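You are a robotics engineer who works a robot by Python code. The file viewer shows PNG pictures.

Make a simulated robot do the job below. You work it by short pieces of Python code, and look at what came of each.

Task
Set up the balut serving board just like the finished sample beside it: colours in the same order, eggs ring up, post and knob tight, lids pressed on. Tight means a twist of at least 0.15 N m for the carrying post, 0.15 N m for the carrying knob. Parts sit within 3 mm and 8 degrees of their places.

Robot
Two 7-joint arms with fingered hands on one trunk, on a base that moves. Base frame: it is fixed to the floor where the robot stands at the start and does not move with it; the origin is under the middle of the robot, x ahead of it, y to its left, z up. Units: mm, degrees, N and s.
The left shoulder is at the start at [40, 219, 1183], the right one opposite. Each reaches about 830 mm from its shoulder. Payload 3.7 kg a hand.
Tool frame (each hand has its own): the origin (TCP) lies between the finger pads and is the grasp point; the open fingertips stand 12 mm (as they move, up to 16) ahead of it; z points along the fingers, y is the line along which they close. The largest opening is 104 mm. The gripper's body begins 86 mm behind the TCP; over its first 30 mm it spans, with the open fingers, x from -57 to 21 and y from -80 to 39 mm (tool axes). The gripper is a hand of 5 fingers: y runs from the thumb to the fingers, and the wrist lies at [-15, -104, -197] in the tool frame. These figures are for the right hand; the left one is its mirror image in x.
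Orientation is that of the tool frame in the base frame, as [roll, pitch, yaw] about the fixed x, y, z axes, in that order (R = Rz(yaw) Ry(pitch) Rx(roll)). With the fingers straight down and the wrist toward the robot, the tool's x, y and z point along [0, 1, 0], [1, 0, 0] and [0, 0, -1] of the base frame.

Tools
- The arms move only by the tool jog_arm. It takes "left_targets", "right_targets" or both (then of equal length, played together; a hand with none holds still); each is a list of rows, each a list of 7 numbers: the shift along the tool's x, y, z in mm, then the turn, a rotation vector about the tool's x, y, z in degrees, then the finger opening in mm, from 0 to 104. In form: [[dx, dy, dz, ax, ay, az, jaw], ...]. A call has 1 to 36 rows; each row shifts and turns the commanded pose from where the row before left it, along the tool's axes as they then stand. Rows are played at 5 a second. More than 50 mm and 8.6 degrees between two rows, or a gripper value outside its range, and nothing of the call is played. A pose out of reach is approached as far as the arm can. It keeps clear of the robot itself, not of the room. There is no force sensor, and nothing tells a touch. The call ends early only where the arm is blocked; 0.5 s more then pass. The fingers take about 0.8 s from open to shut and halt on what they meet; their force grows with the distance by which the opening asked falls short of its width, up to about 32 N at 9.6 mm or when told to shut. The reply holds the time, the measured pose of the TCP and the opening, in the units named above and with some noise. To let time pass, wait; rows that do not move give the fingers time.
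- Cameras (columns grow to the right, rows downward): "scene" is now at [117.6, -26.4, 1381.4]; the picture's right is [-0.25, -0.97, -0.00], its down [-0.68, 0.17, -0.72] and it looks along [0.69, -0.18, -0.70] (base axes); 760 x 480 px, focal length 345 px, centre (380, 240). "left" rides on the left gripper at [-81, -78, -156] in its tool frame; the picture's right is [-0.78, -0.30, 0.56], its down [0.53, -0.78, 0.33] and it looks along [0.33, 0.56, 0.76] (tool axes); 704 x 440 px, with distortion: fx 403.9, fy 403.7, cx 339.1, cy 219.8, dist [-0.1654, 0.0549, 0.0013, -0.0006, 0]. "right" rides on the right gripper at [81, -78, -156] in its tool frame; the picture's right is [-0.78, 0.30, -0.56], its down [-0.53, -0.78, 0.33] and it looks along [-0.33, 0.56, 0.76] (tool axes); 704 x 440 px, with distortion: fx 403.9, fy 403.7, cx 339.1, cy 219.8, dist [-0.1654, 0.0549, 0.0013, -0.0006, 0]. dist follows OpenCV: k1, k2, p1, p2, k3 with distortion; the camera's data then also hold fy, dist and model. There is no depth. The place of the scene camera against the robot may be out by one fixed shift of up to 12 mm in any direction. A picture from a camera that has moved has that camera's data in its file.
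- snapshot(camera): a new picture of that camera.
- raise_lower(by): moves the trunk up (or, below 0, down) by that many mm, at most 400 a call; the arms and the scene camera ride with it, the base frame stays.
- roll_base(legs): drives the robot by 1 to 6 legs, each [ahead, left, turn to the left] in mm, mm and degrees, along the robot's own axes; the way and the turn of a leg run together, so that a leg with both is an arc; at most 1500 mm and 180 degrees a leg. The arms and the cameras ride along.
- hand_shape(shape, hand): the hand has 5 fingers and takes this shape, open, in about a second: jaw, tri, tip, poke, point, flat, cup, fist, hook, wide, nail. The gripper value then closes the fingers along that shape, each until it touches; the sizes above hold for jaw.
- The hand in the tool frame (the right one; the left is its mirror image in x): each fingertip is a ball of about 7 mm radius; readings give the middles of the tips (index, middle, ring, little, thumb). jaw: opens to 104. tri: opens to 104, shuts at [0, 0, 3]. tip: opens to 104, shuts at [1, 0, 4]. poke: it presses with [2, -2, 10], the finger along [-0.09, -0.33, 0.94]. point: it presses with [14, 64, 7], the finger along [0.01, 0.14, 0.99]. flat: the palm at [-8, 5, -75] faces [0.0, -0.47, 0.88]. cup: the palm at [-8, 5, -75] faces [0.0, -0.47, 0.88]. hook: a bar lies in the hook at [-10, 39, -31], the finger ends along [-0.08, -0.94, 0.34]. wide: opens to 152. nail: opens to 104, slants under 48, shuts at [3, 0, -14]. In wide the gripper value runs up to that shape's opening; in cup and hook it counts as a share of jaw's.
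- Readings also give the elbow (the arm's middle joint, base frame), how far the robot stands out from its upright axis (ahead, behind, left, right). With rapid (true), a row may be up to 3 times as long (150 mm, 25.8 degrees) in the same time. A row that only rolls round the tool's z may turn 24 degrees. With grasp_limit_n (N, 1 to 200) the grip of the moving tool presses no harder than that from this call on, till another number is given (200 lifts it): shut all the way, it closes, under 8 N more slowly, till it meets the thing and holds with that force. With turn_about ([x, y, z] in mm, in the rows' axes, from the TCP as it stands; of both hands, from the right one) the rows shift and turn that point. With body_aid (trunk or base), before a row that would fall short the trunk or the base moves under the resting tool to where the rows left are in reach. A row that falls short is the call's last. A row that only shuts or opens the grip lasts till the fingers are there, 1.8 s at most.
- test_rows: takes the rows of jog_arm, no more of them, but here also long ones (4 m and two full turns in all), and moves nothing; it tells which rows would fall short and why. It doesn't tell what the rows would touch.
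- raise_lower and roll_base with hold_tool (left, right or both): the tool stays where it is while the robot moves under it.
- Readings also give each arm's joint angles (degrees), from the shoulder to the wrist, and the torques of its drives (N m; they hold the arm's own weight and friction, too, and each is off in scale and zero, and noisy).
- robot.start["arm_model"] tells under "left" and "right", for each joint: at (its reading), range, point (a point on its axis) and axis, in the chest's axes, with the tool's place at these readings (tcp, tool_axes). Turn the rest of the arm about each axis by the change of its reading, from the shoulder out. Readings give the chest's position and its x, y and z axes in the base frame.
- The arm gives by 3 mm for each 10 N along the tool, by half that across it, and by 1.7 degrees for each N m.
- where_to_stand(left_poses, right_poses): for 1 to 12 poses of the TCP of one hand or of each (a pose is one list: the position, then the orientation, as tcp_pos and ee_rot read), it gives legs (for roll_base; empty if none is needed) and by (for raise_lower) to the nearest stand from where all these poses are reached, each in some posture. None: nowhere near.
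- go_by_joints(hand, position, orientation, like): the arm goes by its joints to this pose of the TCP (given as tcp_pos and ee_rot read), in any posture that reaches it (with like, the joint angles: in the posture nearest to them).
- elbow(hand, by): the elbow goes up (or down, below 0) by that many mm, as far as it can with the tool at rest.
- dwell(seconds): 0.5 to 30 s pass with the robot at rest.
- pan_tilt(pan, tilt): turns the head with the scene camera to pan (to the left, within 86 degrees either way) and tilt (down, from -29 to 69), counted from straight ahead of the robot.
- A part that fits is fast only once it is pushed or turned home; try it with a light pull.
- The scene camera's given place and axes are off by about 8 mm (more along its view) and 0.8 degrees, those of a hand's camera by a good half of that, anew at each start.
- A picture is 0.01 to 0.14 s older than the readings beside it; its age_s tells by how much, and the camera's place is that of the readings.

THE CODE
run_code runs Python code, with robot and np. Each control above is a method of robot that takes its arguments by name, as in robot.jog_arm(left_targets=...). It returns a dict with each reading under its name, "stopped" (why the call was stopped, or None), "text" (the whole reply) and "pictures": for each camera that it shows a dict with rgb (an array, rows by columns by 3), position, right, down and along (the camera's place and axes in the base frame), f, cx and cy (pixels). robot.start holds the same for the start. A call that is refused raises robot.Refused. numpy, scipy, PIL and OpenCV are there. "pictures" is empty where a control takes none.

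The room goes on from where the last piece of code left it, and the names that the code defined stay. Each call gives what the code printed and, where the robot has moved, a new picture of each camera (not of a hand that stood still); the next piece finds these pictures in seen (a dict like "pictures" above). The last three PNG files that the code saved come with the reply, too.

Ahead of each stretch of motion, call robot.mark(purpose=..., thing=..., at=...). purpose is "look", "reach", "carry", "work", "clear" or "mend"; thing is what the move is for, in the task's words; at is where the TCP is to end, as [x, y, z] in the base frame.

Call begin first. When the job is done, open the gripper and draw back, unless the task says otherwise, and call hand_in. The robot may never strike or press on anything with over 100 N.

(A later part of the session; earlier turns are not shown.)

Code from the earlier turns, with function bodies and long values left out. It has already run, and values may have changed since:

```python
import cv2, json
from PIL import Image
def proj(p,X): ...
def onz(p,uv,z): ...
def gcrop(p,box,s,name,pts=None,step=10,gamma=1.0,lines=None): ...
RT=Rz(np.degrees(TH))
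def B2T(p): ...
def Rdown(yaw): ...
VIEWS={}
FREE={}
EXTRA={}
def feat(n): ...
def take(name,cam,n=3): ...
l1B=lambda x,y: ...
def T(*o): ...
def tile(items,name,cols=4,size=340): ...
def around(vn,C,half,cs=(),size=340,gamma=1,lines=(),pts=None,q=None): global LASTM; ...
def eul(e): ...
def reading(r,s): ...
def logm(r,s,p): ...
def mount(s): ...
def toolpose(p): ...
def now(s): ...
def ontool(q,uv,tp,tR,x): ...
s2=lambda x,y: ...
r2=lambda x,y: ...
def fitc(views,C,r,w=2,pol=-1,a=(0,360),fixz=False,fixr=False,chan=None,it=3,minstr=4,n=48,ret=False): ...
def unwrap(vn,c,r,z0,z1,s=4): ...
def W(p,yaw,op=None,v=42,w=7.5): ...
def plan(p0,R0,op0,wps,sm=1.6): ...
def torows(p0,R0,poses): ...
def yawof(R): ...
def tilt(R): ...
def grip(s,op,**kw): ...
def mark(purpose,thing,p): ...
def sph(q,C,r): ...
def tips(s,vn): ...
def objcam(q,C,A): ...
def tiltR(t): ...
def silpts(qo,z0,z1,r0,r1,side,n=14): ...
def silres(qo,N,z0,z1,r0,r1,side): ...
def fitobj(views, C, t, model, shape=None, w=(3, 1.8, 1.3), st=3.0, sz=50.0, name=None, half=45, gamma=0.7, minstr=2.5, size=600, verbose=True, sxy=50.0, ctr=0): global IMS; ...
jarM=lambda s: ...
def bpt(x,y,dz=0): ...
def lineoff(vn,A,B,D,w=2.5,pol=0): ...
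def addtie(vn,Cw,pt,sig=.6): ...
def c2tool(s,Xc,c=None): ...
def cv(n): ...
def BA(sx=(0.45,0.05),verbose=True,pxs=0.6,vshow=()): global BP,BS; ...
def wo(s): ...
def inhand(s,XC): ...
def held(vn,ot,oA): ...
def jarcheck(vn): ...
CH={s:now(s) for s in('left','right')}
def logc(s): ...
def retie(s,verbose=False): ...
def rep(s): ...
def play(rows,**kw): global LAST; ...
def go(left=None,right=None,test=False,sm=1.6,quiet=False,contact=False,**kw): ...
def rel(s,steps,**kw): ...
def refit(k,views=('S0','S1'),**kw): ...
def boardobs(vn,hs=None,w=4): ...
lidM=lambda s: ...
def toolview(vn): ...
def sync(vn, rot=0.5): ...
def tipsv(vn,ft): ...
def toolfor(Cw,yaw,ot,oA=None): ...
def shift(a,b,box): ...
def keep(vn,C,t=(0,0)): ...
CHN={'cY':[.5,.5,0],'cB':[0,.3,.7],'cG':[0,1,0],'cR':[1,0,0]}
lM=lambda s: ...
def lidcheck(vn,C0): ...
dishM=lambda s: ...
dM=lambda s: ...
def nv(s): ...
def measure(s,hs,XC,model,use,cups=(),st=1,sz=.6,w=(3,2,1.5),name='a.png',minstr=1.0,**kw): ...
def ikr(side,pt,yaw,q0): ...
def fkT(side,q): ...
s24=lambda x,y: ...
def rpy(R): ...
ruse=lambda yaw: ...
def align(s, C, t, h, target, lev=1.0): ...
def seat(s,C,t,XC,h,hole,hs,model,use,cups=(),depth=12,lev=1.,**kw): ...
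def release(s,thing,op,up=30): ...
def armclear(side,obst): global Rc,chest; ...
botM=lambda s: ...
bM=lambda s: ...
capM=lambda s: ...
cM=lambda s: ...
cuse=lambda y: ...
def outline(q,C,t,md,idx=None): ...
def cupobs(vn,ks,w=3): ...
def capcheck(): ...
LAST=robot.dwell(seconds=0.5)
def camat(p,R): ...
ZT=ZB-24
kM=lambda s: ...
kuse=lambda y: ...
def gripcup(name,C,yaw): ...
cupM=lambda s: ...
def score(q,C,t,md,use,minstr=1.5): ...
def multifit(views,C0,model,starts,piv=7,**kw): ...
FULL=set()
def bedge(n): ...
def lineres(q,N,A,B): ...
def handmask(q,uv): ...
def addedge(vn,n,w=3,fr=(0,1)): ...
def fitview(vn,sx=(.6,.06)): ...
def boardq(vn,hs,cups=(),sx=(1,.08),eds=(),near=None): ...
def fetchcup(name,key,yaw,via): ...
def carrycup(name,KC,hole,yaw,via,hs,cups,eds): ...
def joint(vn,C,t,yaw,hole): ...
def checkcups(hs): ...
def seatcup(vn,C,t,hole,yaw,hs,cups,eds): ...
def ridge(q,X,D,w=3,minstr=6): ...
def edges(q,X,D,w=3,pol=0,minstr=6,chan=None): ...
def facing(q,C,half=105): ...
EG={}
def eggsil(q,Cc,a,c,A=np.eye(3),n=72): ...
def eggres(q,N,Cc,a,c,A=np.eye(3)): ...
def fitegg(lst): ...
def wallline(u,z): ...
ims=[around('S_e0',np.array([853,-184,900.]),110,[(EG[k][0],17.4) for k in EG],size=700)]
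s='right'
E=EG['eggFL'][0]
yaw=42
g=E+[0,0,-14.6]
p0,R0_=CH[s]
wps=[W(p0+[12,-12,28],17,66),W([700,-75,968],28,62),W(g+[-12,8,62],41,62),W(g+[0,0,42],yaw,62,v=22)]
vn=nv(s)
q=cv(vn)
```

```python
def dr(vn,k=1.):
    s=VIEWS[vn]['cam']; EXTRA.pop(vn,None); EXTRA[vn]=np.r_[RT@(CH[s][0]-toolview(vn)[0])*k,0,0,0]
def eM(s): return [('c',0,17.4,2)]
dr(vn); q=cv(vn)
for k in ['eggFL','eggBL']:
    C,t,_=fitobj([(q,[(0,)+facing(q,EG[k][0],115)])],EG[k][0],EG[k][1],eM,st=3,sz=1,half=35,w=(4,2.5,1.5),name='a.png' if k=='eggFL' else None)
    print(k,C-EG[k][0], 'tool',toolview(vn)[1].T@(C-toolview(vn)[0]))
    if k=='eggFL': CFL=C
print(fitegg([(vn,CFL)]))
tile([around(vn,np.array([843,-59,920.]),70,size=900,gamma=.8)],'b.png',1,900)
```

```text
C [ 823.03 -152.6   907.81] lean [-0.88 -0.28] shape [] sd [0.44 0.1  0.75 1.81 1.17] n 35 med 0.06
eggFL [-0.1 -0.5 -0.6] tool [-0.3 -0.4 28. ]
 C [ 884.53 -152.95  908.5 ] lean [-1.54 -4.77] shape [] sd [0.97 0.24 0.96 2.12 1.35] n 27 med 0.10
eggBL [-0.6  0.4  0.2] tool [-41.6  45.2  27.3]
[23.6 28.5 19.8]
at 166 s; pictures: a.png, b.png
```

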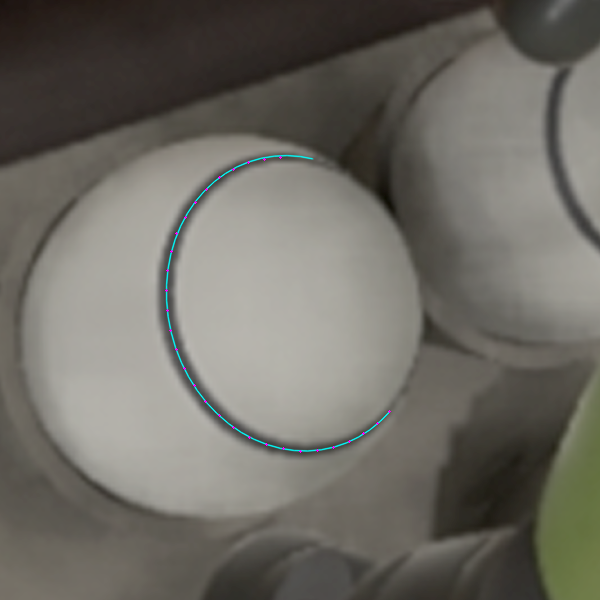

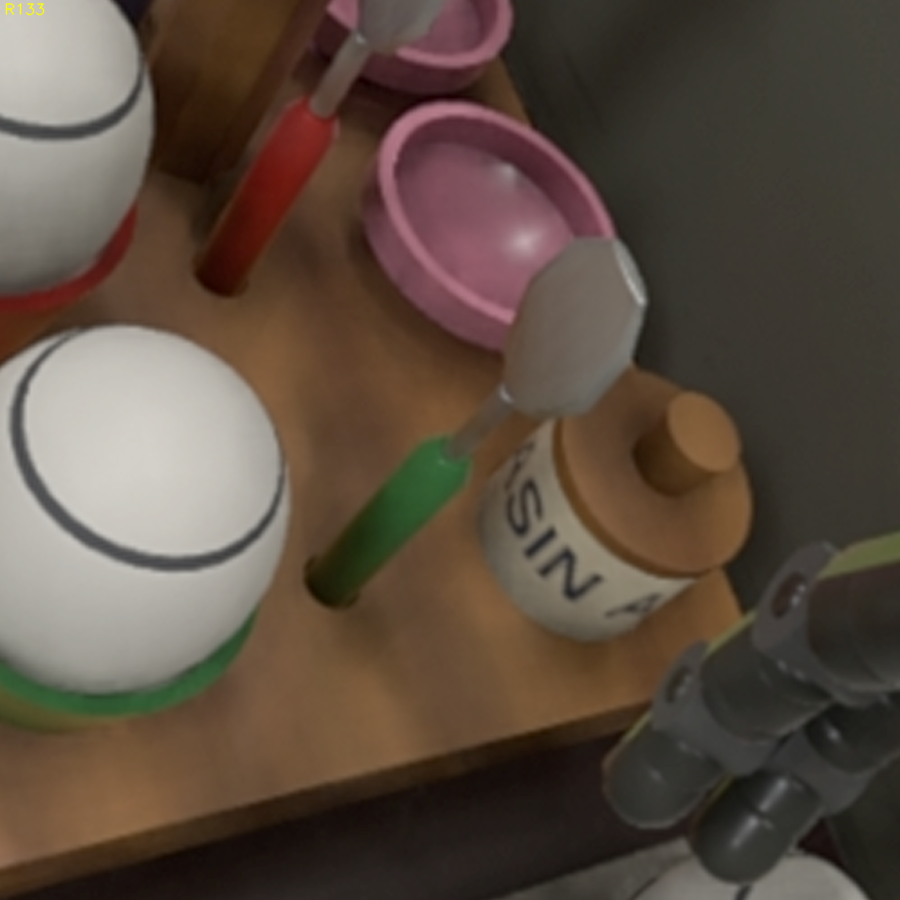

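```python
def gripegg(C,yaw,op=62):
    s='right'; R=RT.T@Rdown(yaw); g=np.array(C)+[0,0,-14.9]-R@np.array([-.4,-.4,0])
    mark('reach','egg',g)
    go(right=[W(g+[0,0,12],R,op,v=18),W(g,R,op,v=9)],sm=1.2,quiet=True)
    grip(s,34,grasp_limit_n=8); print(LAST['right_opening'],LAST['right_fingertips'])
    vn=nv(s); take(vn,s,3); dr(vn); q=cv(vn); tp,tR=toolview(vn)
    C2,t,_=fitobj([(q,[(0,)+facing(q,C,120)])],C,[0,0],eM,st=3,sz=1,half=40,w=(5,2.5,1.5),name='a.png')
    print('moved',C2-C,'in tool',tR.T@(C2-tp))
    return keep(vn,C2,t)
KE=gripegg(CFL+[0,0,.2],42)
```

```text
right opening 41.9 tips [[9.3, 27.1, 3.7], [-8.4, 27.6, 3.2], [0.5, -28.3, 2.2]]
41.9 [[9.3, 27.1, 3.7], [-8.4, 27.6, 3.2], [-25.4, -6.8, -60.3], [-35.8, -7.8, -66.4], [0.5, -28.3, 2.2]]
 C [ 824.64 -151.82  907.98] lean [0.94 0.69] shape [] sd [0.48 0.11 0.8  1.74 1.1 ] n 30 med 0.04
moved [ 1.6  0.8 -0. ] in tool [ -0.9   1.3 -14.9]
at 168 s; pictures: scene, right, a.png
```

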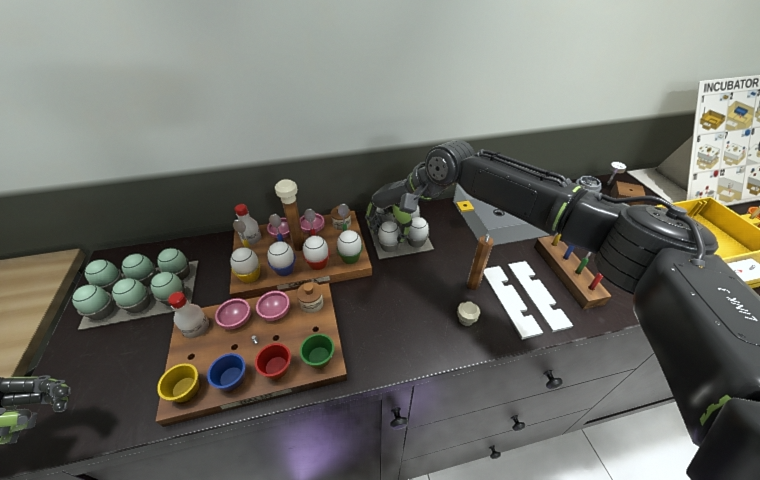

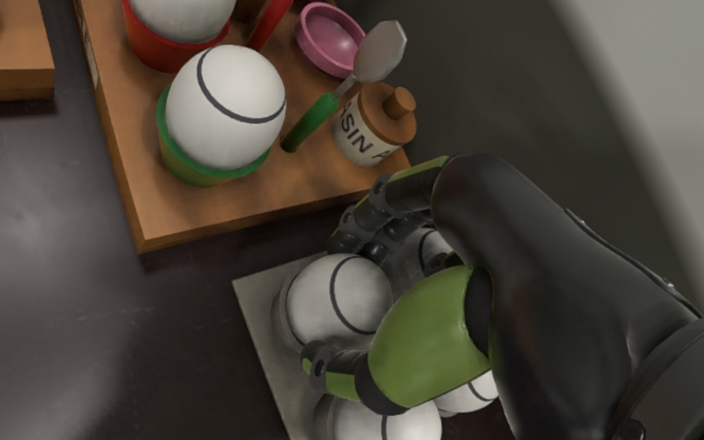

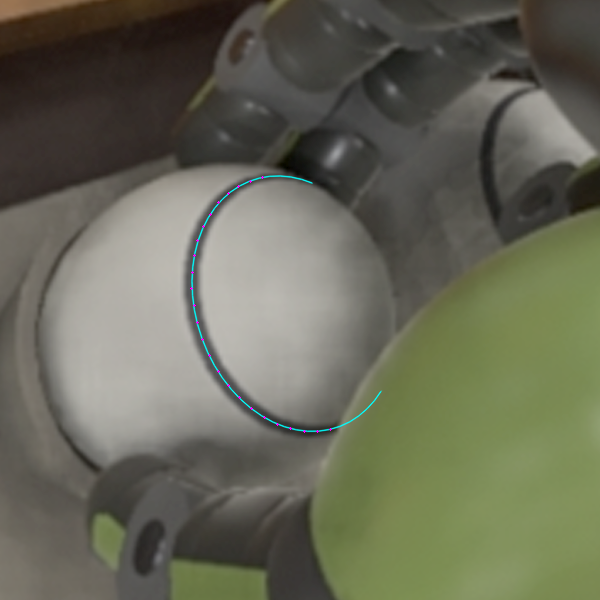

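```python
def carryegg(KE,hole,yaw,via,hs,cups,eds,hov=13):
    s='right'; ot,oA=inhand(s,KE); H=feat(hole)[0]; pp,RR=toolfor(H+[0,0,60.3+hov],yaw,ot,oA); p0,R0_=CH[s]
    mark('carry','egg',pp-[0,0,hov])
    w=[W(p0+[0,0,28],R0_,v=20)]+via(p0,pp,R0_,RR)+[W(pp,RR,v=14)]
    go(right=w,test=True); go(right=w,sm=2)
    vn=nv(s); take(vn,s,4); boardq(vn,hs,cups,eds=eds); sync(vn)
    C0,t0=held(vn,*inhand(s,KE)); q=cv(vn)
    C,t,_=fitobj([(q,[(0,)+facing(q,C0,120)])],C0,t0,eM,st=3,sz=1,half=45,w=(5,2.5,1.5),ctr=-15); i1=IMS[0]
    print('moved in hand',C-C0,t-t0,'ring-hole',np.round(C-H,2))
    vl=nv('left'); take(vl,'left',3); boardq(vl,['h1','h2','h3'],['d1','d2'],eds=['left'])
    tile([i1,around(vl,H+[0,0,45],55,[(H+[0,0,30.1],26.3),(C,17.4),(C-tiltR(t)@[0,0,20.3],23.6)],size=600,gamma=.7)],'a.png',2,600)
    return vn,vl,C,t
vn,vl,C,t=carryegg(KE,'F1',30,lambda p0,pp,R0,RR:[W([748,-124,962],40),W([640,-10,970],35),W(pp+[2,-25,36],RR),W(pp+[0,0,22],RR,v=25)],['h1','h2'],['d1','kB'],['front','left'])
```

```text
17 rows every row is in reach
right fingertips at the last pose, as now bent (base frame): [[641.0, 132.0, 929.0], [646.0, 116.0, 930.0], [618.0, 89.0, 993.0], [621.0, 78.0, 999.0], [592.0, 106.0, 929.0]]
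right cmd [585.7 229.  933.3] yaw 30.0 | cam-cmd [ 0.5  1.6 -0.9] read-cmd [ 0.5  0.1 -0.8] rot [-0.17, 0.16, 0.16] | open 40.3 q [78, -9, -90, 92, 42, -80, 73] elb [533.0, -132.0, 1122.0]
 view R135 [-0.68 -1.26  1.02] [-0.04  0.02 -0.01] n 55 med 0.06
 sync [0.36 0.64 0.28] [-0.21  0.17  0.15]
 C [587.46 229.04 948.21] lean [ 0.11 -0.26] shape [] sd [0.52 0.17 0.85 1.71 1.29] n 31 med 0.09
moved in hand [ 0.1 -0.4 -0.2] [-0.1 -0.5] ring-hole [ 0.5  0.3 73.3]
 view L136 [-0.28  0.05 -0.56] [ 0.04  0.02 -0.01] n 138 med 0.12
at 172 s; pictures: scene, right, a.png
```

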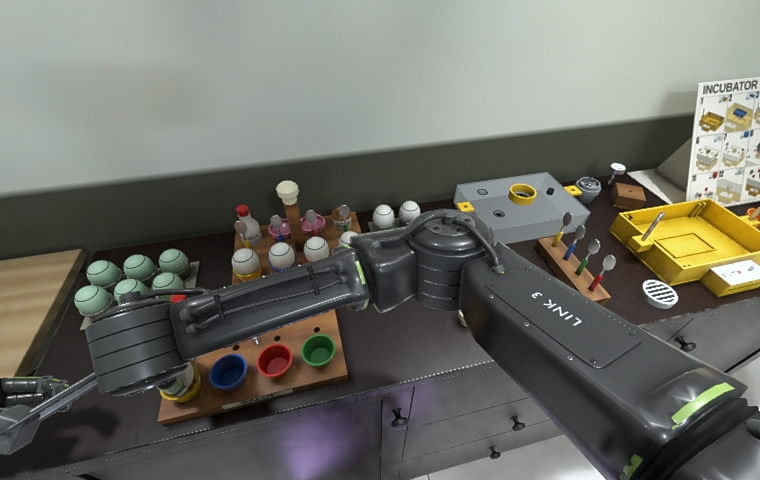

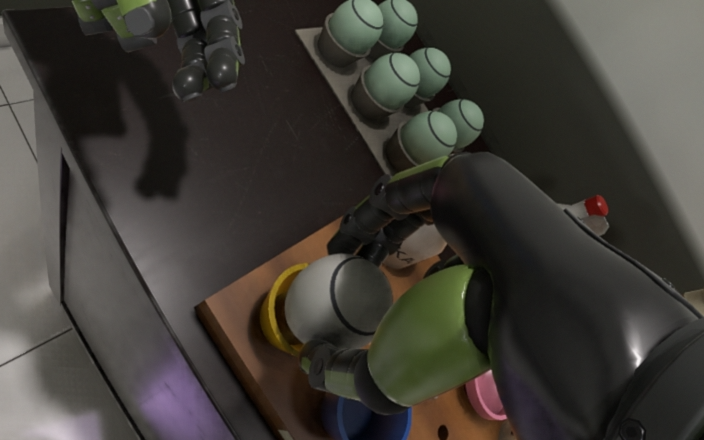

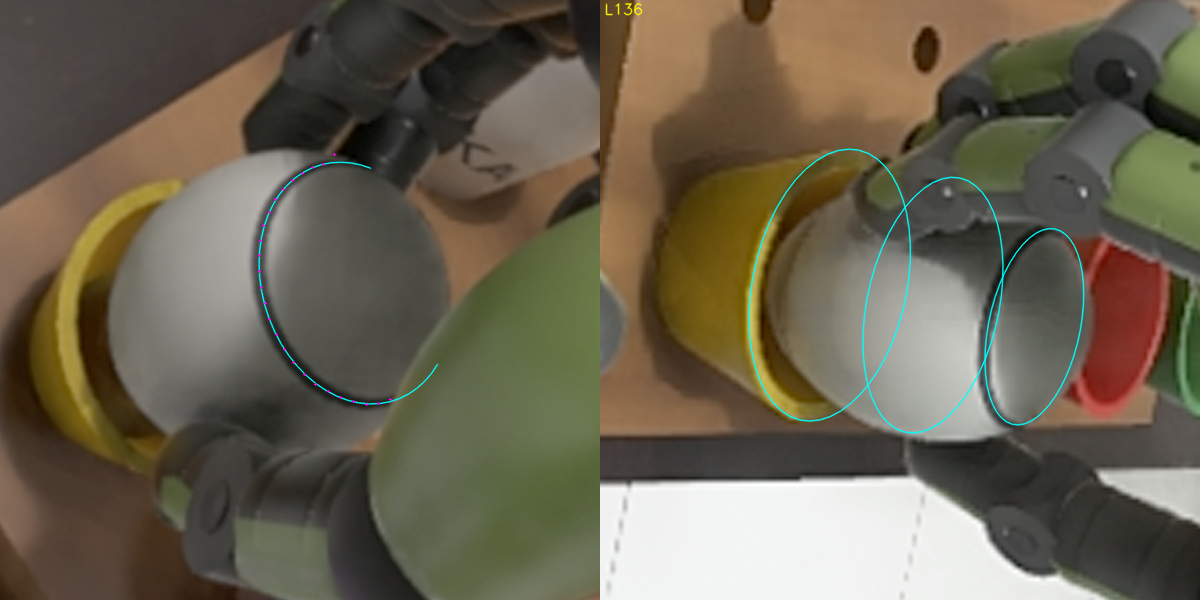

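```python
def jointegg(vn,vl,C,t,hole):
    q,ql=cv(vn),cv(vl)
    C,t,_=fitobj([(q,[(0,)+facing(q,C,120)]),(ql,[(0,)+facing(ql,C,85)])],C,t,eM,st=4,sz=3,half=40,w=(3,2,1.5),name='b.png',ctr=-10)
    print('ring-hole',np.round(C-feat(hole)[0],2)); return C,t
C,t=jointegg(vn,vl,C,t,'F1')
ql=cv(vl)
# silhouette in the side view
for w in (4,2):
    X,D=eggsil(ql,C-tiltR(t)@[0,0,20.3],23.6,32,tiltR(t)); 
tile([around(vl,C-[0,0,22],42,lines=[X,eggsil(ql,C-tiltR(t)@[0,0,20.3],23.6,29,tiltR(t))[0]],size=800,gamma=.8)],'a.png',1,800)
```

```text
C [587.38 229.01 948.19] lean [0.52 0.58] shape [] sd [0.25 0.12 0.23 1.09 0.97] n 55 med 0.14
ring-hole [ 0.4  0.3 73.3]
at 172 s; pictures: b.png, a.png
```

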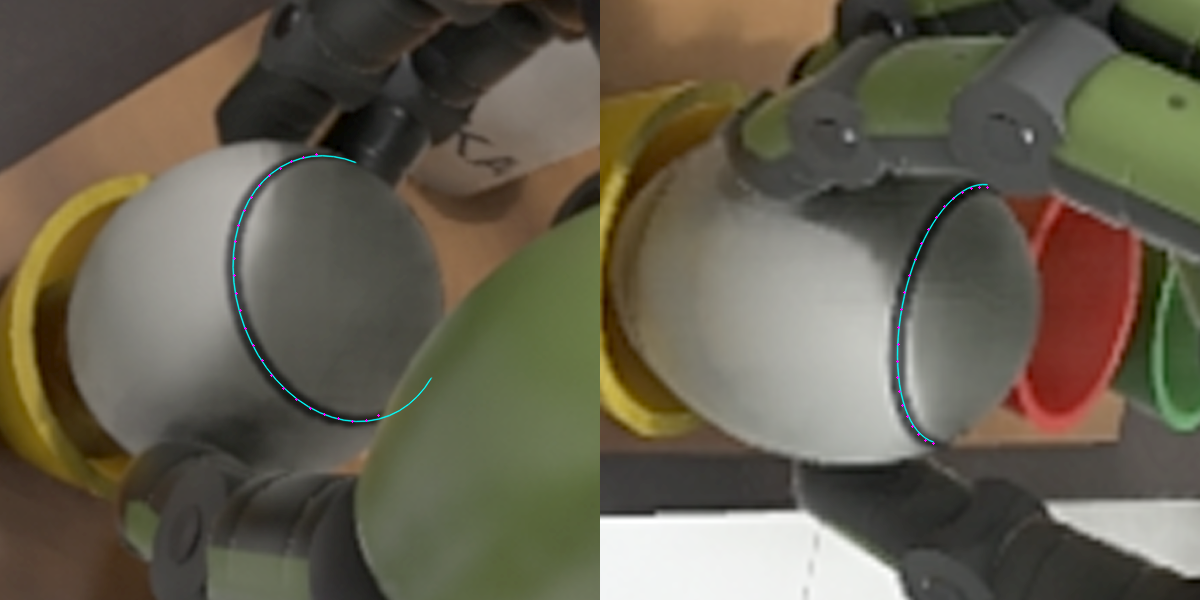

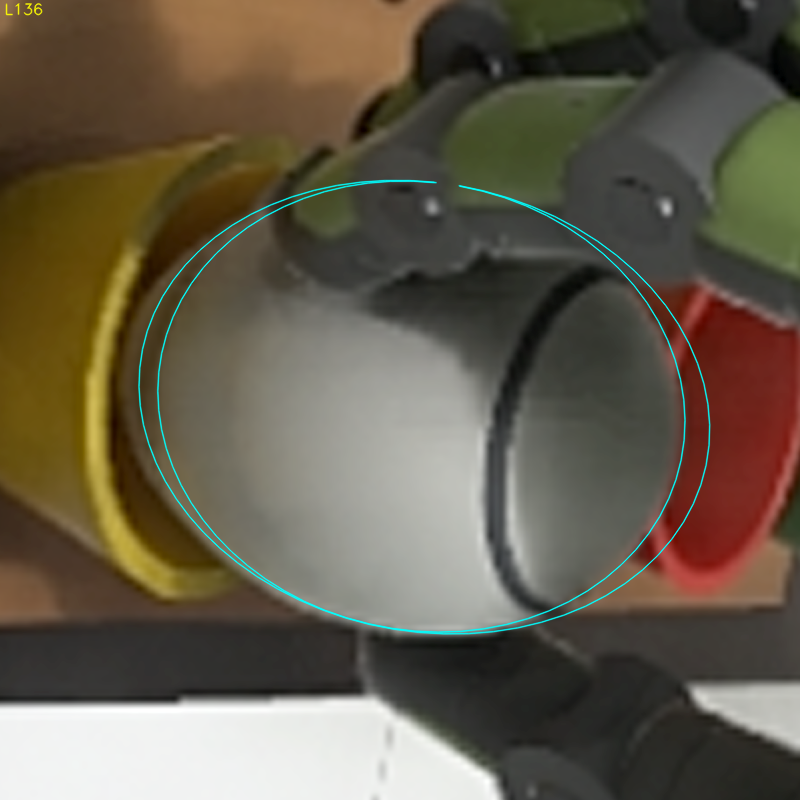

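```python
def tq(s): return [round(x,2) for x in LAST[[k for k in LAST if k.startswith(s) and 'torq' in k][0]]]
def seategg(vn,C,t,hole,hs,cups,eds,zr=60.0):
    s='right'; H=feat(hole)[0]; KE=keep(vn,C,t); p,R=align(s,C,t,54.,H+[0,0,zr-54],.7); print(tq(s))
    go(right=[W(p+[0,0,5],R,v=7,w=2),W(p,R,v=3.5)],sm=1,contact=True); print(tq(s))
    vn=nv(s); take(vn,s); boardq(vn,hs,cups,eds=eds); q=cv(vn)
    vl=nv('left'); take(vl,'left',3); boardq(vl,['h1','h2','h3'],['d1','d2'],eds=['left'])
    C0,t0=held(vn,*inhand(s,KE)); C,t=jointegg(vn,vl,C0,t0,hole)
    print('moved in hand',C-C0,t-t0,'tool-cmd',toolview(vn)[0]-CH[s][0]); return C,t
C,t=seategg(vn,C,t,'F1',['h1','h2'],['d1','kB'],['front','left'])
```

```text
[14.46, -0.54, 5.76, 1.54, -0.84, 0.32, 0.17]
right cmd [585.9 229.6 920.3] yaw 30.1 | cam-cmd [ 0.5 -1.3 -0.4] read-cmd [-0.6 -1.4  1. ] rot [0.1, -0.22, 0.19] | open 40.6 q [76, -8, -91, 93, 39, -79, 74] elb [532.0, -136.0, 1111.0]
[14.11, -0.72, 5.21, 1.45, -0.62, 0.1, 0.17]
 view R137 [-1.25  0.46  0.48] [ 0.01  0.03 -0.  ] n 48 med 0.08
 view L138 [-0.19  0.19 -0.65] [ 0.04  0.02 -0.02] n 124 med 0.11
 C [587.02 228.12 935.35] lean [-0.1  -0.39] shape [] sd [0.26 0.11 0.25 1.12 0.99] n 54 med 0.12
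ring-hole [ 0.  -0.6 60.5]
moved in hand [ 0.2 -0.3  0.3] [ 0.  -0.4] tool-cmd [-0.3 -0.4  0.2]
at 174 s; pictures: scene, right, b.png
```

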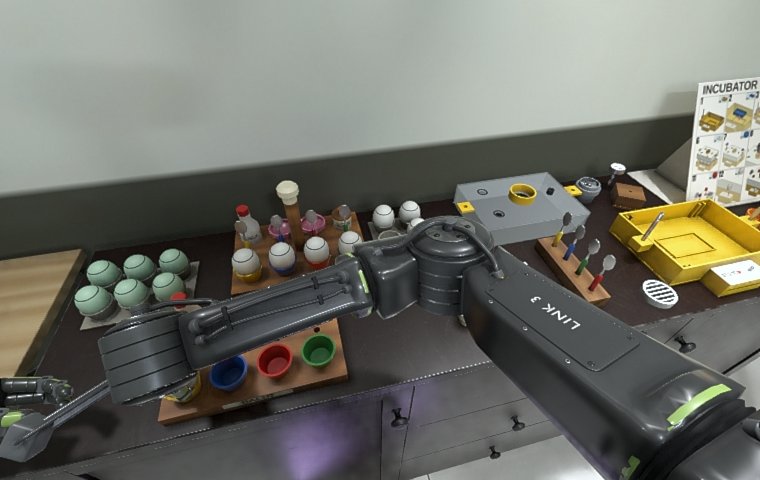

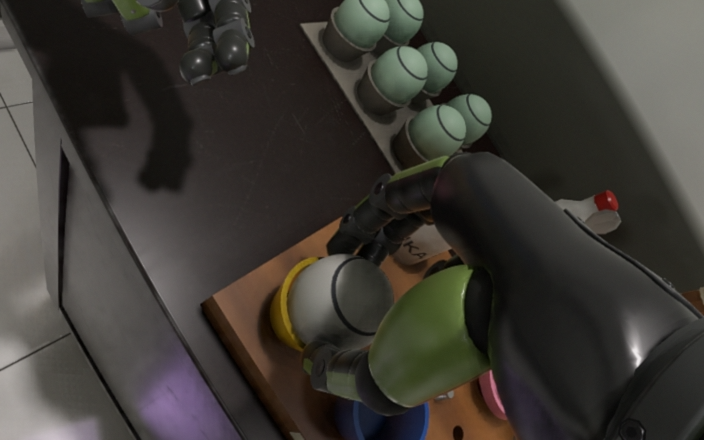

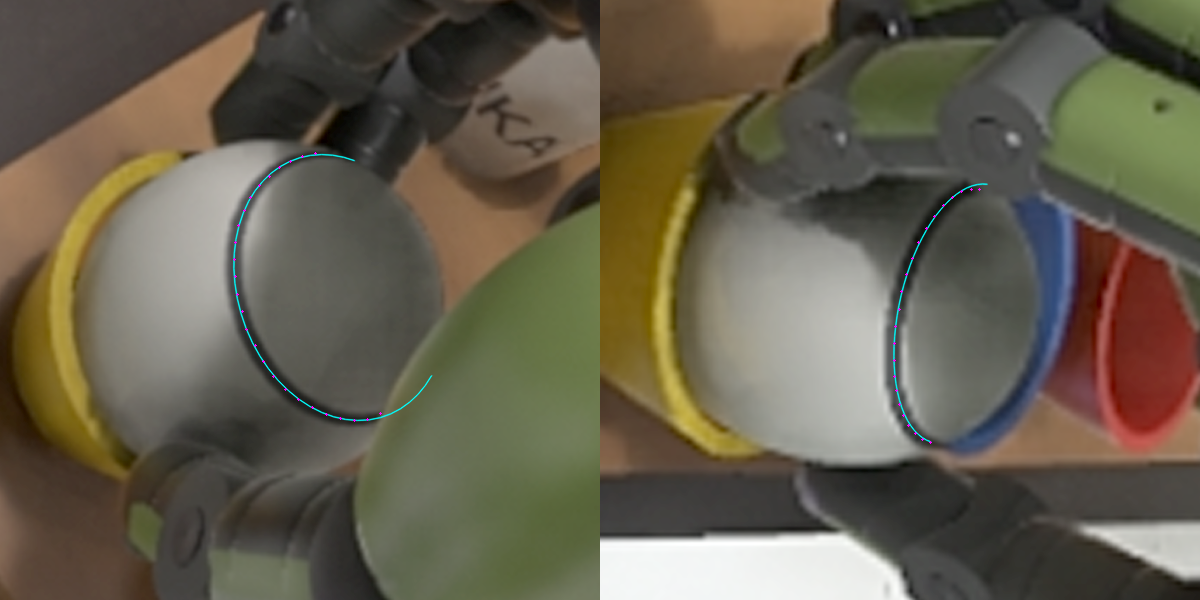

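```python
def fetchegg(key,yaw,via,op=62):
    s='right'; E=EG[key][0]+[-.2,-.3,-.4]; g=E+[0,0,-14.9]; p0,R0_=CH[s]
    mark('reach','egg',g)
    w=[W(p0+[0,0,16],R0_,op)]+via(p0,g)+[W(g+[-10,8,62],yaw,op),W(g+[0,0,40],yaw,op,v=22)]
    go(right=w,test=True); go(right=w,sm=1.8)
    vn=nv(s); take(vn,s,4); dr(vn); q=cv(vn)
    C,t,_=fitobj([(q,[(0,)+facing(q,E,115)])],E,[0,0],eM,st=3,sz=.7,half=70,w=(4,2.5,1.5)); print('egg-est',C-E); i1=IMS[0]
    vl=nv('left'); take(vl,'left',3); boardq(vl,['h1','h2','h3'],['d1','d2'],eds=['left']); ql=cv(vl); ims=[i1]
    for h in EGGS[-1:]:
        C2,t2,_=fitobj([(ql,[(0,)+facing(ql,feat(h)[0],95)])],feat(h)[0]+[0,0,60.3],[0,0],eM,st=6,sz=1,sxy=3,half=50,w=(5,3,1.5),ctr=-15); print(h,'ring-hole',C2-feat(h)[0]); ims.append(IMS[0])
    tile(ims,'a.png',2,600)
    return C
EGGS=['F1']
release('right','egg',60,30)
C=fetchegg('eggFR',42,lambda p0,g:[W([610,160,972],32),W([740,-130,970],40)])
```

```text
15 rows every row is in reach
right fingertips at the last pose, as now bent (base frame): [[792.0, -338.0, 929.0], [801.0, -353.0, 929.0], [773.0, -390.0, 991.0], [777.0, -401.0, 998.0], [733.0, -385.0, 930.0]]
right cmd [ 821.4 -214.4  933.5] yaw 42.0 | cam-cmd [-0.5 -0.7 -0.3] read-cmd [-0.6 -1.8 -0.8] rot [-0.11, -0.21, -0.08] | open 59.8 q [76, 42, -75, 67, 92, -56, -22] elb [476.0, -396.0, 1132.0]
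 C [ 822.14 -213.57  908.37] lean [0.18 0.07] shape [] sd [0.38 0.09 0.56 1.68 1.03] n 35 med 0.04
egg-est [ 0.8  0.8 -0. ]
 view L140 [-0.19  0.19 -0.53] [ 0.04  0.03 -0.02] n 158 med 0.11
 C [586.32 228.73 935.22] lean [-0.34  0.66] shape [] sd [0.32 1.38 0.89 1.38 1.86] n 30 med 0.06
F1 ring-hole [-0.7 -0.  60.3]
at 179 s; pictures: scene, right, a.png
```

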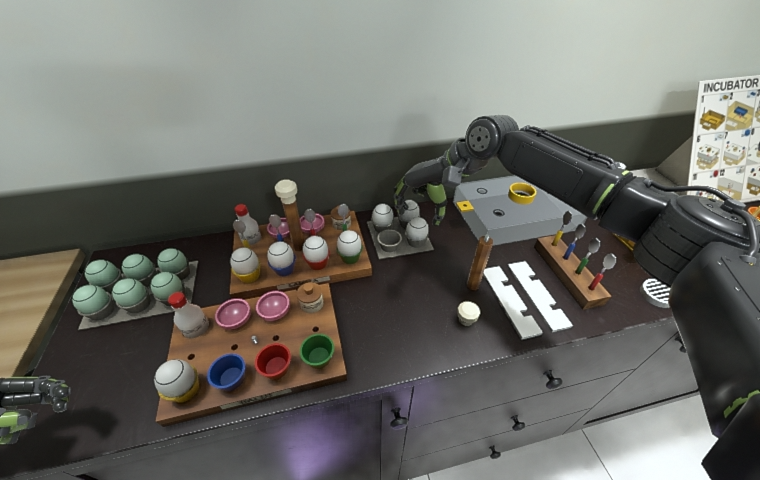

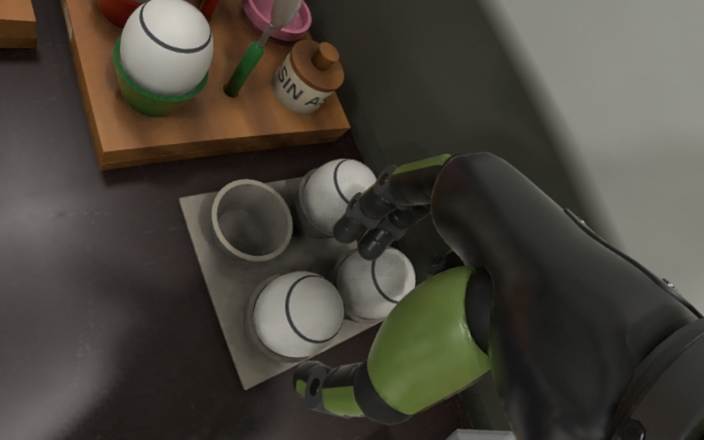

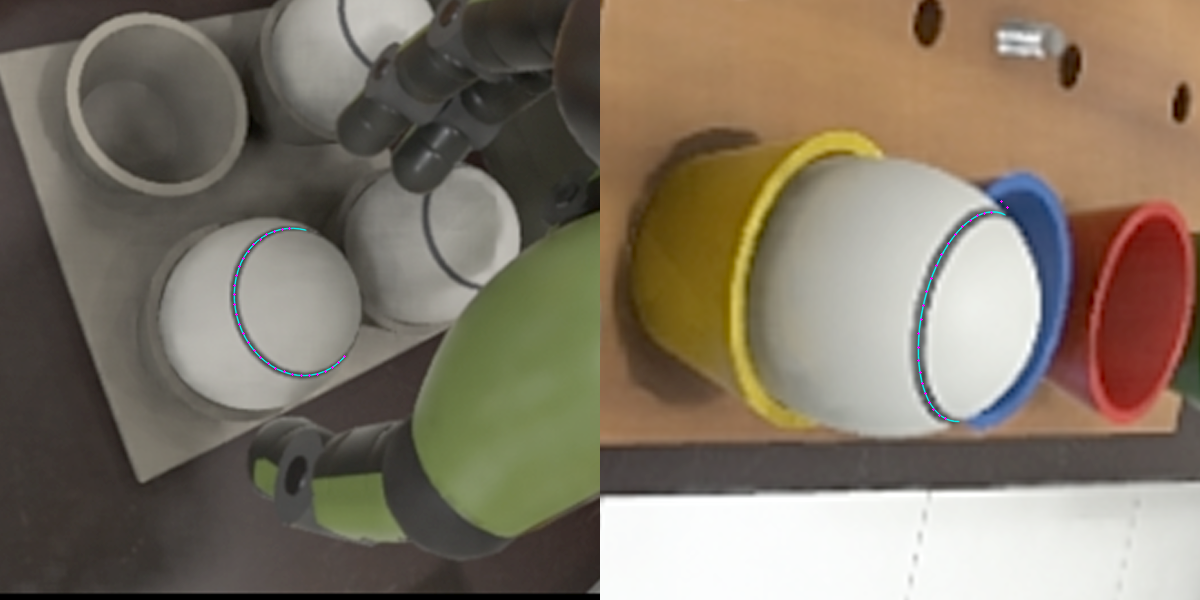

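```python
def gripegg(C,yaw,op=62):
    s='right'; R=RT.T@Rdown(yaw); g=np.array(C)+[0,0,-14.9]-R@np.array([-.6,.5,0])
    mark('reach','egg',g)
    go(right=[W(g+[0,0,12],R,op,v=18),W(g,R,op,v=9)],sm=1.2,quiet=True)
    grip(s,34,grasp_limit_n=8)
    vn=nv(s); take(vn,s,3); dr(vn); q=cv(vn); tp,tR=toolview(vn)
    C2,t,_=fitobj([(q,[(0,)+facing(q,C,120)])],C,[0,0],eM,st=3,sz=1,half=40,w=(5,2.5,1.5),name='b.png')
    print('moved',C2-C,'in tool',tR.T@(C2-tp))
    assert 38<LAST['right_opening']<46 and np.linalg.norm(C2-C)<3.5 and np.abs(t).max()<6
    return keep(vn,C2,t)
KE=gripegg(C,42)
vn,vl,C,t=carryegg(KE,'F2',20,lambda p0,pp,R0,RR:[W([752,-150,962],39),W([640,-10,970],28),W(pp+[3,-25,36],RR),W(pp+[0,0,22],RR,v=25)],['h1','h3'],['d1','kY','kR'],['front','left'])
```

```text
right opening 41.5 tips [[9.2, 27.6, 3.8], [-9.2, 28.6, 3.9], [0.6, -27.7, 2.8]]
 C [ 823.83 -213.73  908.53] lean [ 0.83 -0.55] shape [] sd [0.53 0.12 0.84 1.73 1.17] n 30 med 0.05
moved [ 1.7 -0.2  0.2] in tool [ -1.9   1.7 -15. ]
17 rows every row is in reach
right fingertips at the last pose, as now bent (base frame): [[630.0, 64.0, 929.0], [634.0, 46.0, 929.0], [601.0, 26.0, 994.0], [602.0, 15.0, 1000.0], [577.0, 46.0, 929.0]]
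right cmd [584.8 163.7 933.1] yaw 20.0 | cam-cmd [-1.4  1.2 -0.4] read-cmd [-1.8 -0.5 -0.3] rot [0.05, -0.24, 0.08] | open 40.1 q [79, -1, -90, 104, 41, -90, 84] elb [541.0, -175.0, 1122.0]
 view R142 [-0.56 -1.55  0.01] [-0.04  0.06 -0.03] n 124 med 0.07
 sync [-1.49 -0.03 -0.29] [-0.   -0.18  0.06]
 C [585.   162.   947.82] lean [-0.71 -0.2 ] shape [] sd [0.49 0.26 0.85 1.6  1.41] n 30 med 0.05
moved in hand [-0.3 -0.8 -0.1] [-0.5 -0.2] ring-hole [-1.9 -0.8 72.9]
 view L143 [-0.24  0.21 -0.53] [ 0.04  0.03 -0.02] n 157 med 0.11
at 185 s; pictures: scene, right, b.png, a.png
```

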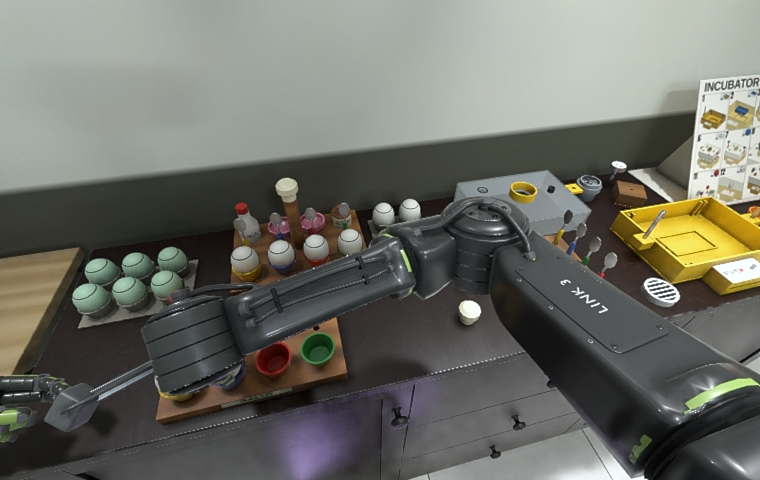

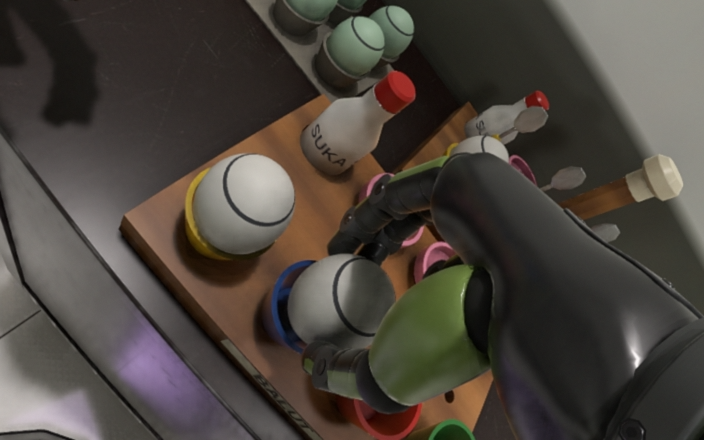

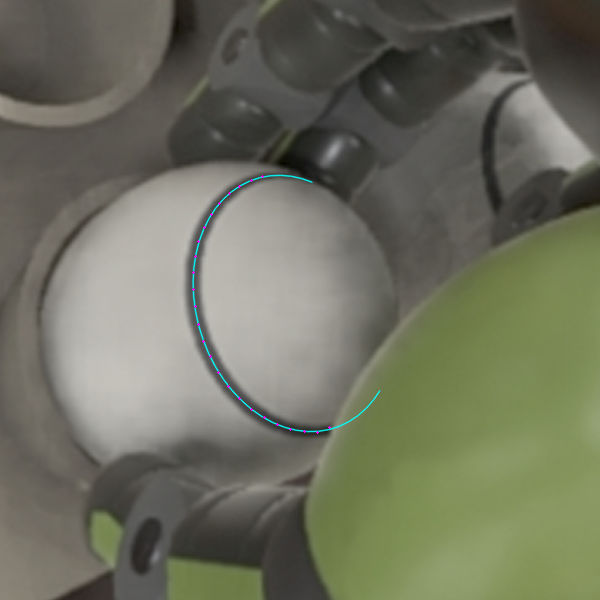

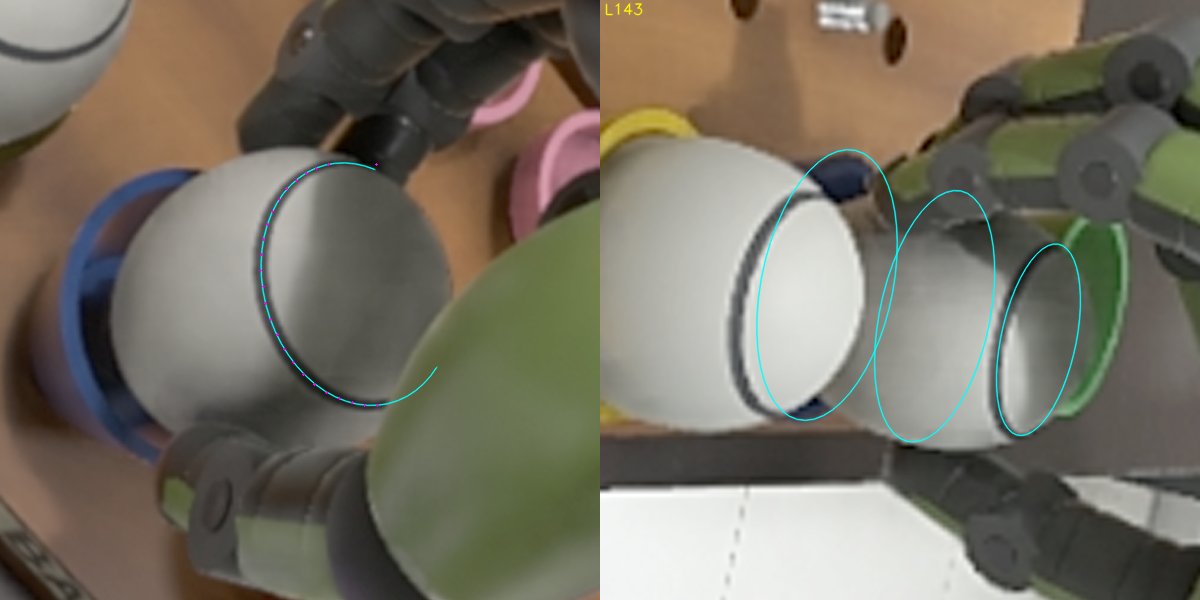

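```python
C,t=jointegg(vn,vl,C,t,'F2')
C,t=seategg(vn,C,t,'F2',['h1','h3'],['d1','kY','kR'],['front','left'])
```

```text
C [585.08 161.94 947.88] lean [-1.45  0.47] shape [] sd [0.25 0.12 0.29 1.02 1.11] n 52 med 0.08
ring-hole [-1.8 -0.8 73. ]
[14.26, -0.93, 5.41, 1.1, -0.82, 0.14, 0.16]
right cmd [584.5 164.8 919.8] yaw 20.0 | cam-cmd [-1.2  0.2 -0.4] read-cmd [ 0.2 -0.3 -0.5] rot [0.23, -0.16, 0.05] | open 40.2 q [78, 0, -92, 103, 41, -87, 84] elb [540.0, -176.0, 1117.0]
[13.79, -0.64, 4.8, 1.03, -0.7, 0.03, 0.16]
 view R144 [ 1.02 -0.77  1.02] [-0.02  0.01 -0.01] n 120 med 0.09
 view L145 [-0.13  0.22 -0.68] [ 0.05  0.03 -0.02] n 153 med 0.12
 C [586.74 162.75 935.86] lean [-0.22  0.12] shape [] sd [0.23 0.12 0.28 1.02 1.11] n 54 med 0.08
ring-hole [-0.1 -0.  61. ]
moved in hand [-0.1  0.1  0.2] [0.3 0.2] tool-cmd [ 0.4 -0.2  0.8]
at 186 s; pictures: scene, right, b.png
```

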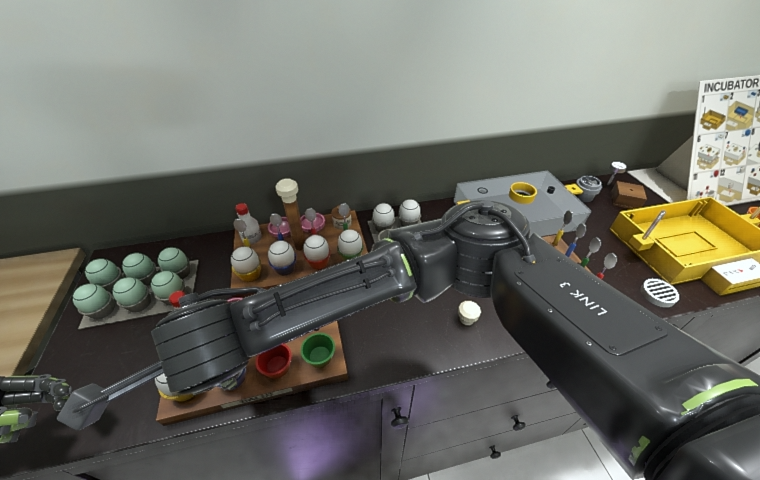

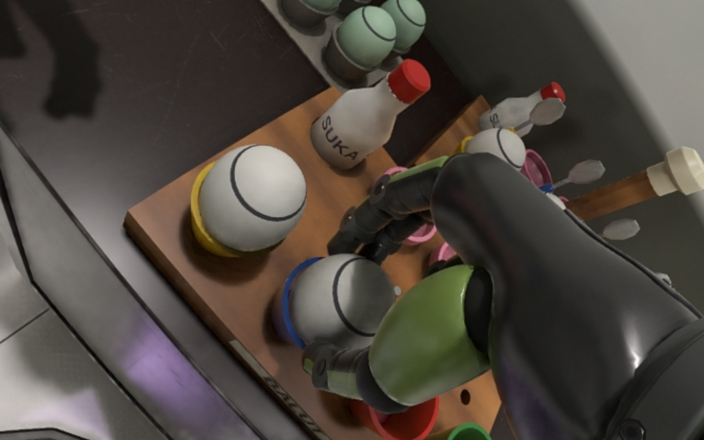

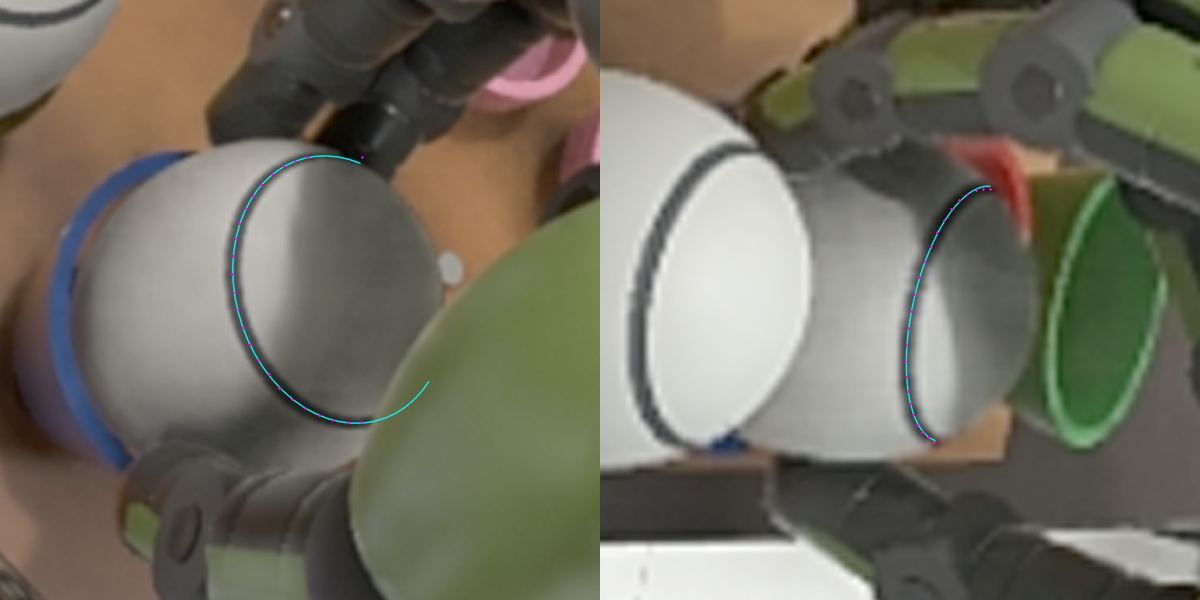

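```python
EGGS.append('F2')
release('right','egg',58,30)
C=fetchegg('eggBL',20,lambda p0,g:[W([612,105,972],20),W([745,-130,970],20),W([820,-156,962],20)],op=58)
```

```text
15 rows every row is in reach
right fingertips at the last pose, as now bent (base frame): [[875.0, -303.0, 929.0], [878.0, -320.0, 929.0], [839.0, -343.0, 992.0], [839.0, -355.0, 997.0], [804.0, -323.0, 930.0]]
right cmd [ 884.9 -153.7  933. ] yaw 20.0 | cam-cmd [ 0.1 -1.7 -0.6] read-cmd [ 1.2 -1.4 -1.7] rot [0.22, -0.08, 0.23] | open 58.3 q [79, 26, -77, 53, 73, -53, 8] elb [518.0, -322.0, 1134.0]
 C [ 884.53 -152.45  908.1 ] lean [-0.02 -0.29] shape [] sd [0.34 0.19 0.58 1.79 1.2 ] n 34 med 0.03
egg-est [-0.4  1.2  0.2]
 view L147 [-0.26  0.08 -0.49] [ 0.04  0.02 -0.02] n 155 med 0.12
 C [586.33 163.32 935.08] lean [-0.67  0.62] shape [] sd [0.47 1.71 0.85 1.56 1.9 ] n 28 med 0.05
F2 ring-hole [-0.5  0.5 60.2]
at 191 s; pictures: scene, right, a.png
```

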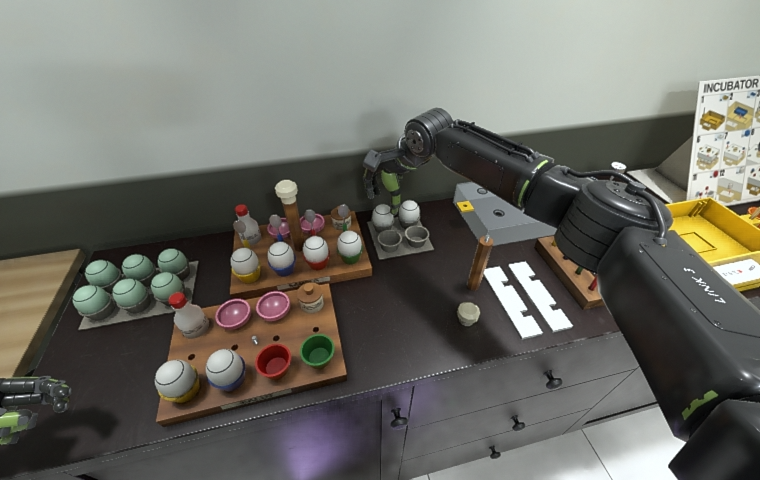

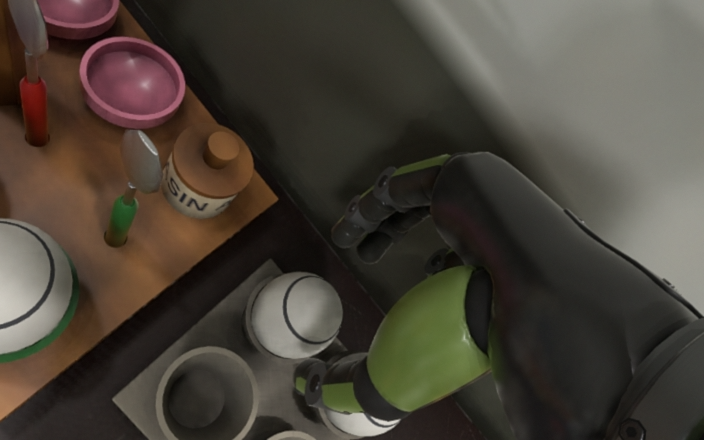

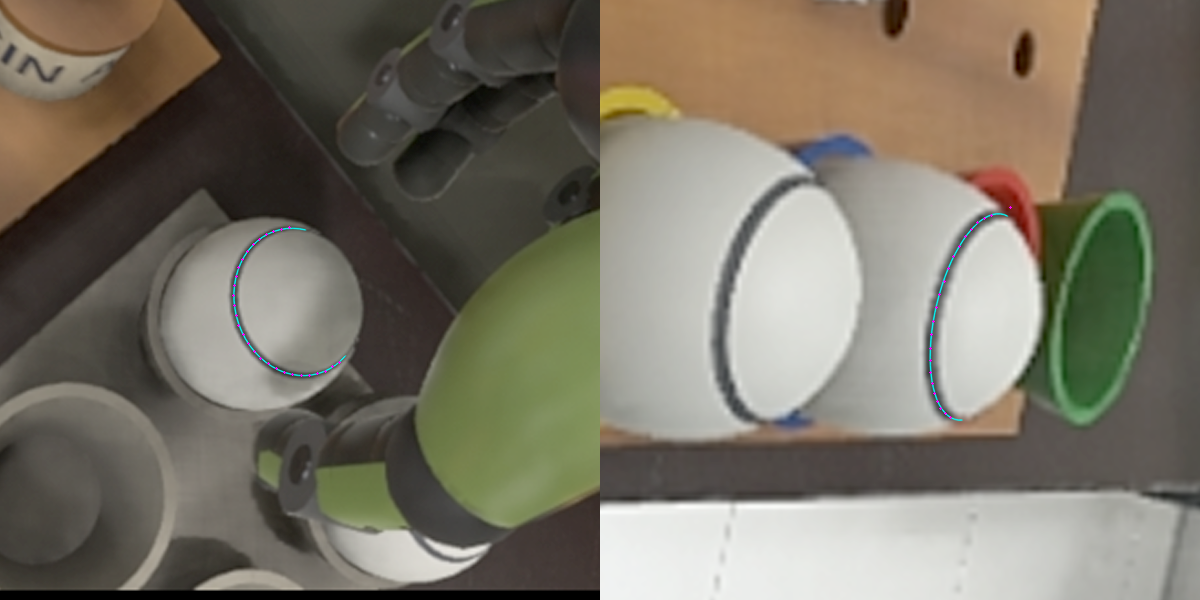

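```python
KE=gripegg(C,20,58)
vn,vl,C,t=carryegg(KE,'F3',18,lambda p0,pp,R0,RR:[W([850,-158,952],20),W([748,-132,966],20),W([630,-5,970],18),W(pp+[3,-22,37],RR),W(pp+[0,0,22],RR,v=25)],['h1','h2'],['d1','kY','kB'],['front','left'])
```

```text
right opening 39.9 tips [[8.2, 26.4, 3.9], [-9.0, 27.0, 3.9], [-0.5, -28.8, 3.2]]
 C [ 885.28 -152.48  908.29] lean [0.15 0.77] shape [] sd [0.44 0.23 0.81 1.63 1.35] n 30 med 0.03
moved [ 0.7 -0.   0.2] in tool [ -0.9   1.2 -15.1]
16 rows every row is in reach
right fingertips at the last pose, as now bent (base frame): [[620.0, -2.0, 929.0], [622.0, -20.0, 929.0], [589.0, -41.0, 992.0], [591.0, -52.0, 998.0], [565.0, -18.0, 930.0]]
right cmd [585.4  97.5 933.1] yaw 18.0 | cam-cmd [1.5 0.5 1. ] read-cmd [-0.2 -0.3  0.2] rot [-0.05, -0.04, -0.05] | open 39.5 q [75, 12, -88, 116, 39, -90, 83] elb [533.0, -242.0, 1110.0]
 view R149 [-1.46 -1.33 -0.57] [-0.03  0.05  0.03] n 153 med 0.10
 sync [ 0.57 -0.41  0.49] [-0.08  0.   -0.02]
 C [587.07  96.76 948.65] lean [-0.03  1.11] shape [] sd [0.42 0.22 0.75 1.49 1.36] n 31 med 0.03
moved in hand [-0.2  0.3 -0. ] [-0.  1.] ring-hole [ 0.3 -0.1 73.8]
 view L150 [-0.19  0.28 -0.55] [ 0.04  0.03 -0.02] n 160 med 0.12
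at 197 s; pictures: scene, right, b.png, a.png
```

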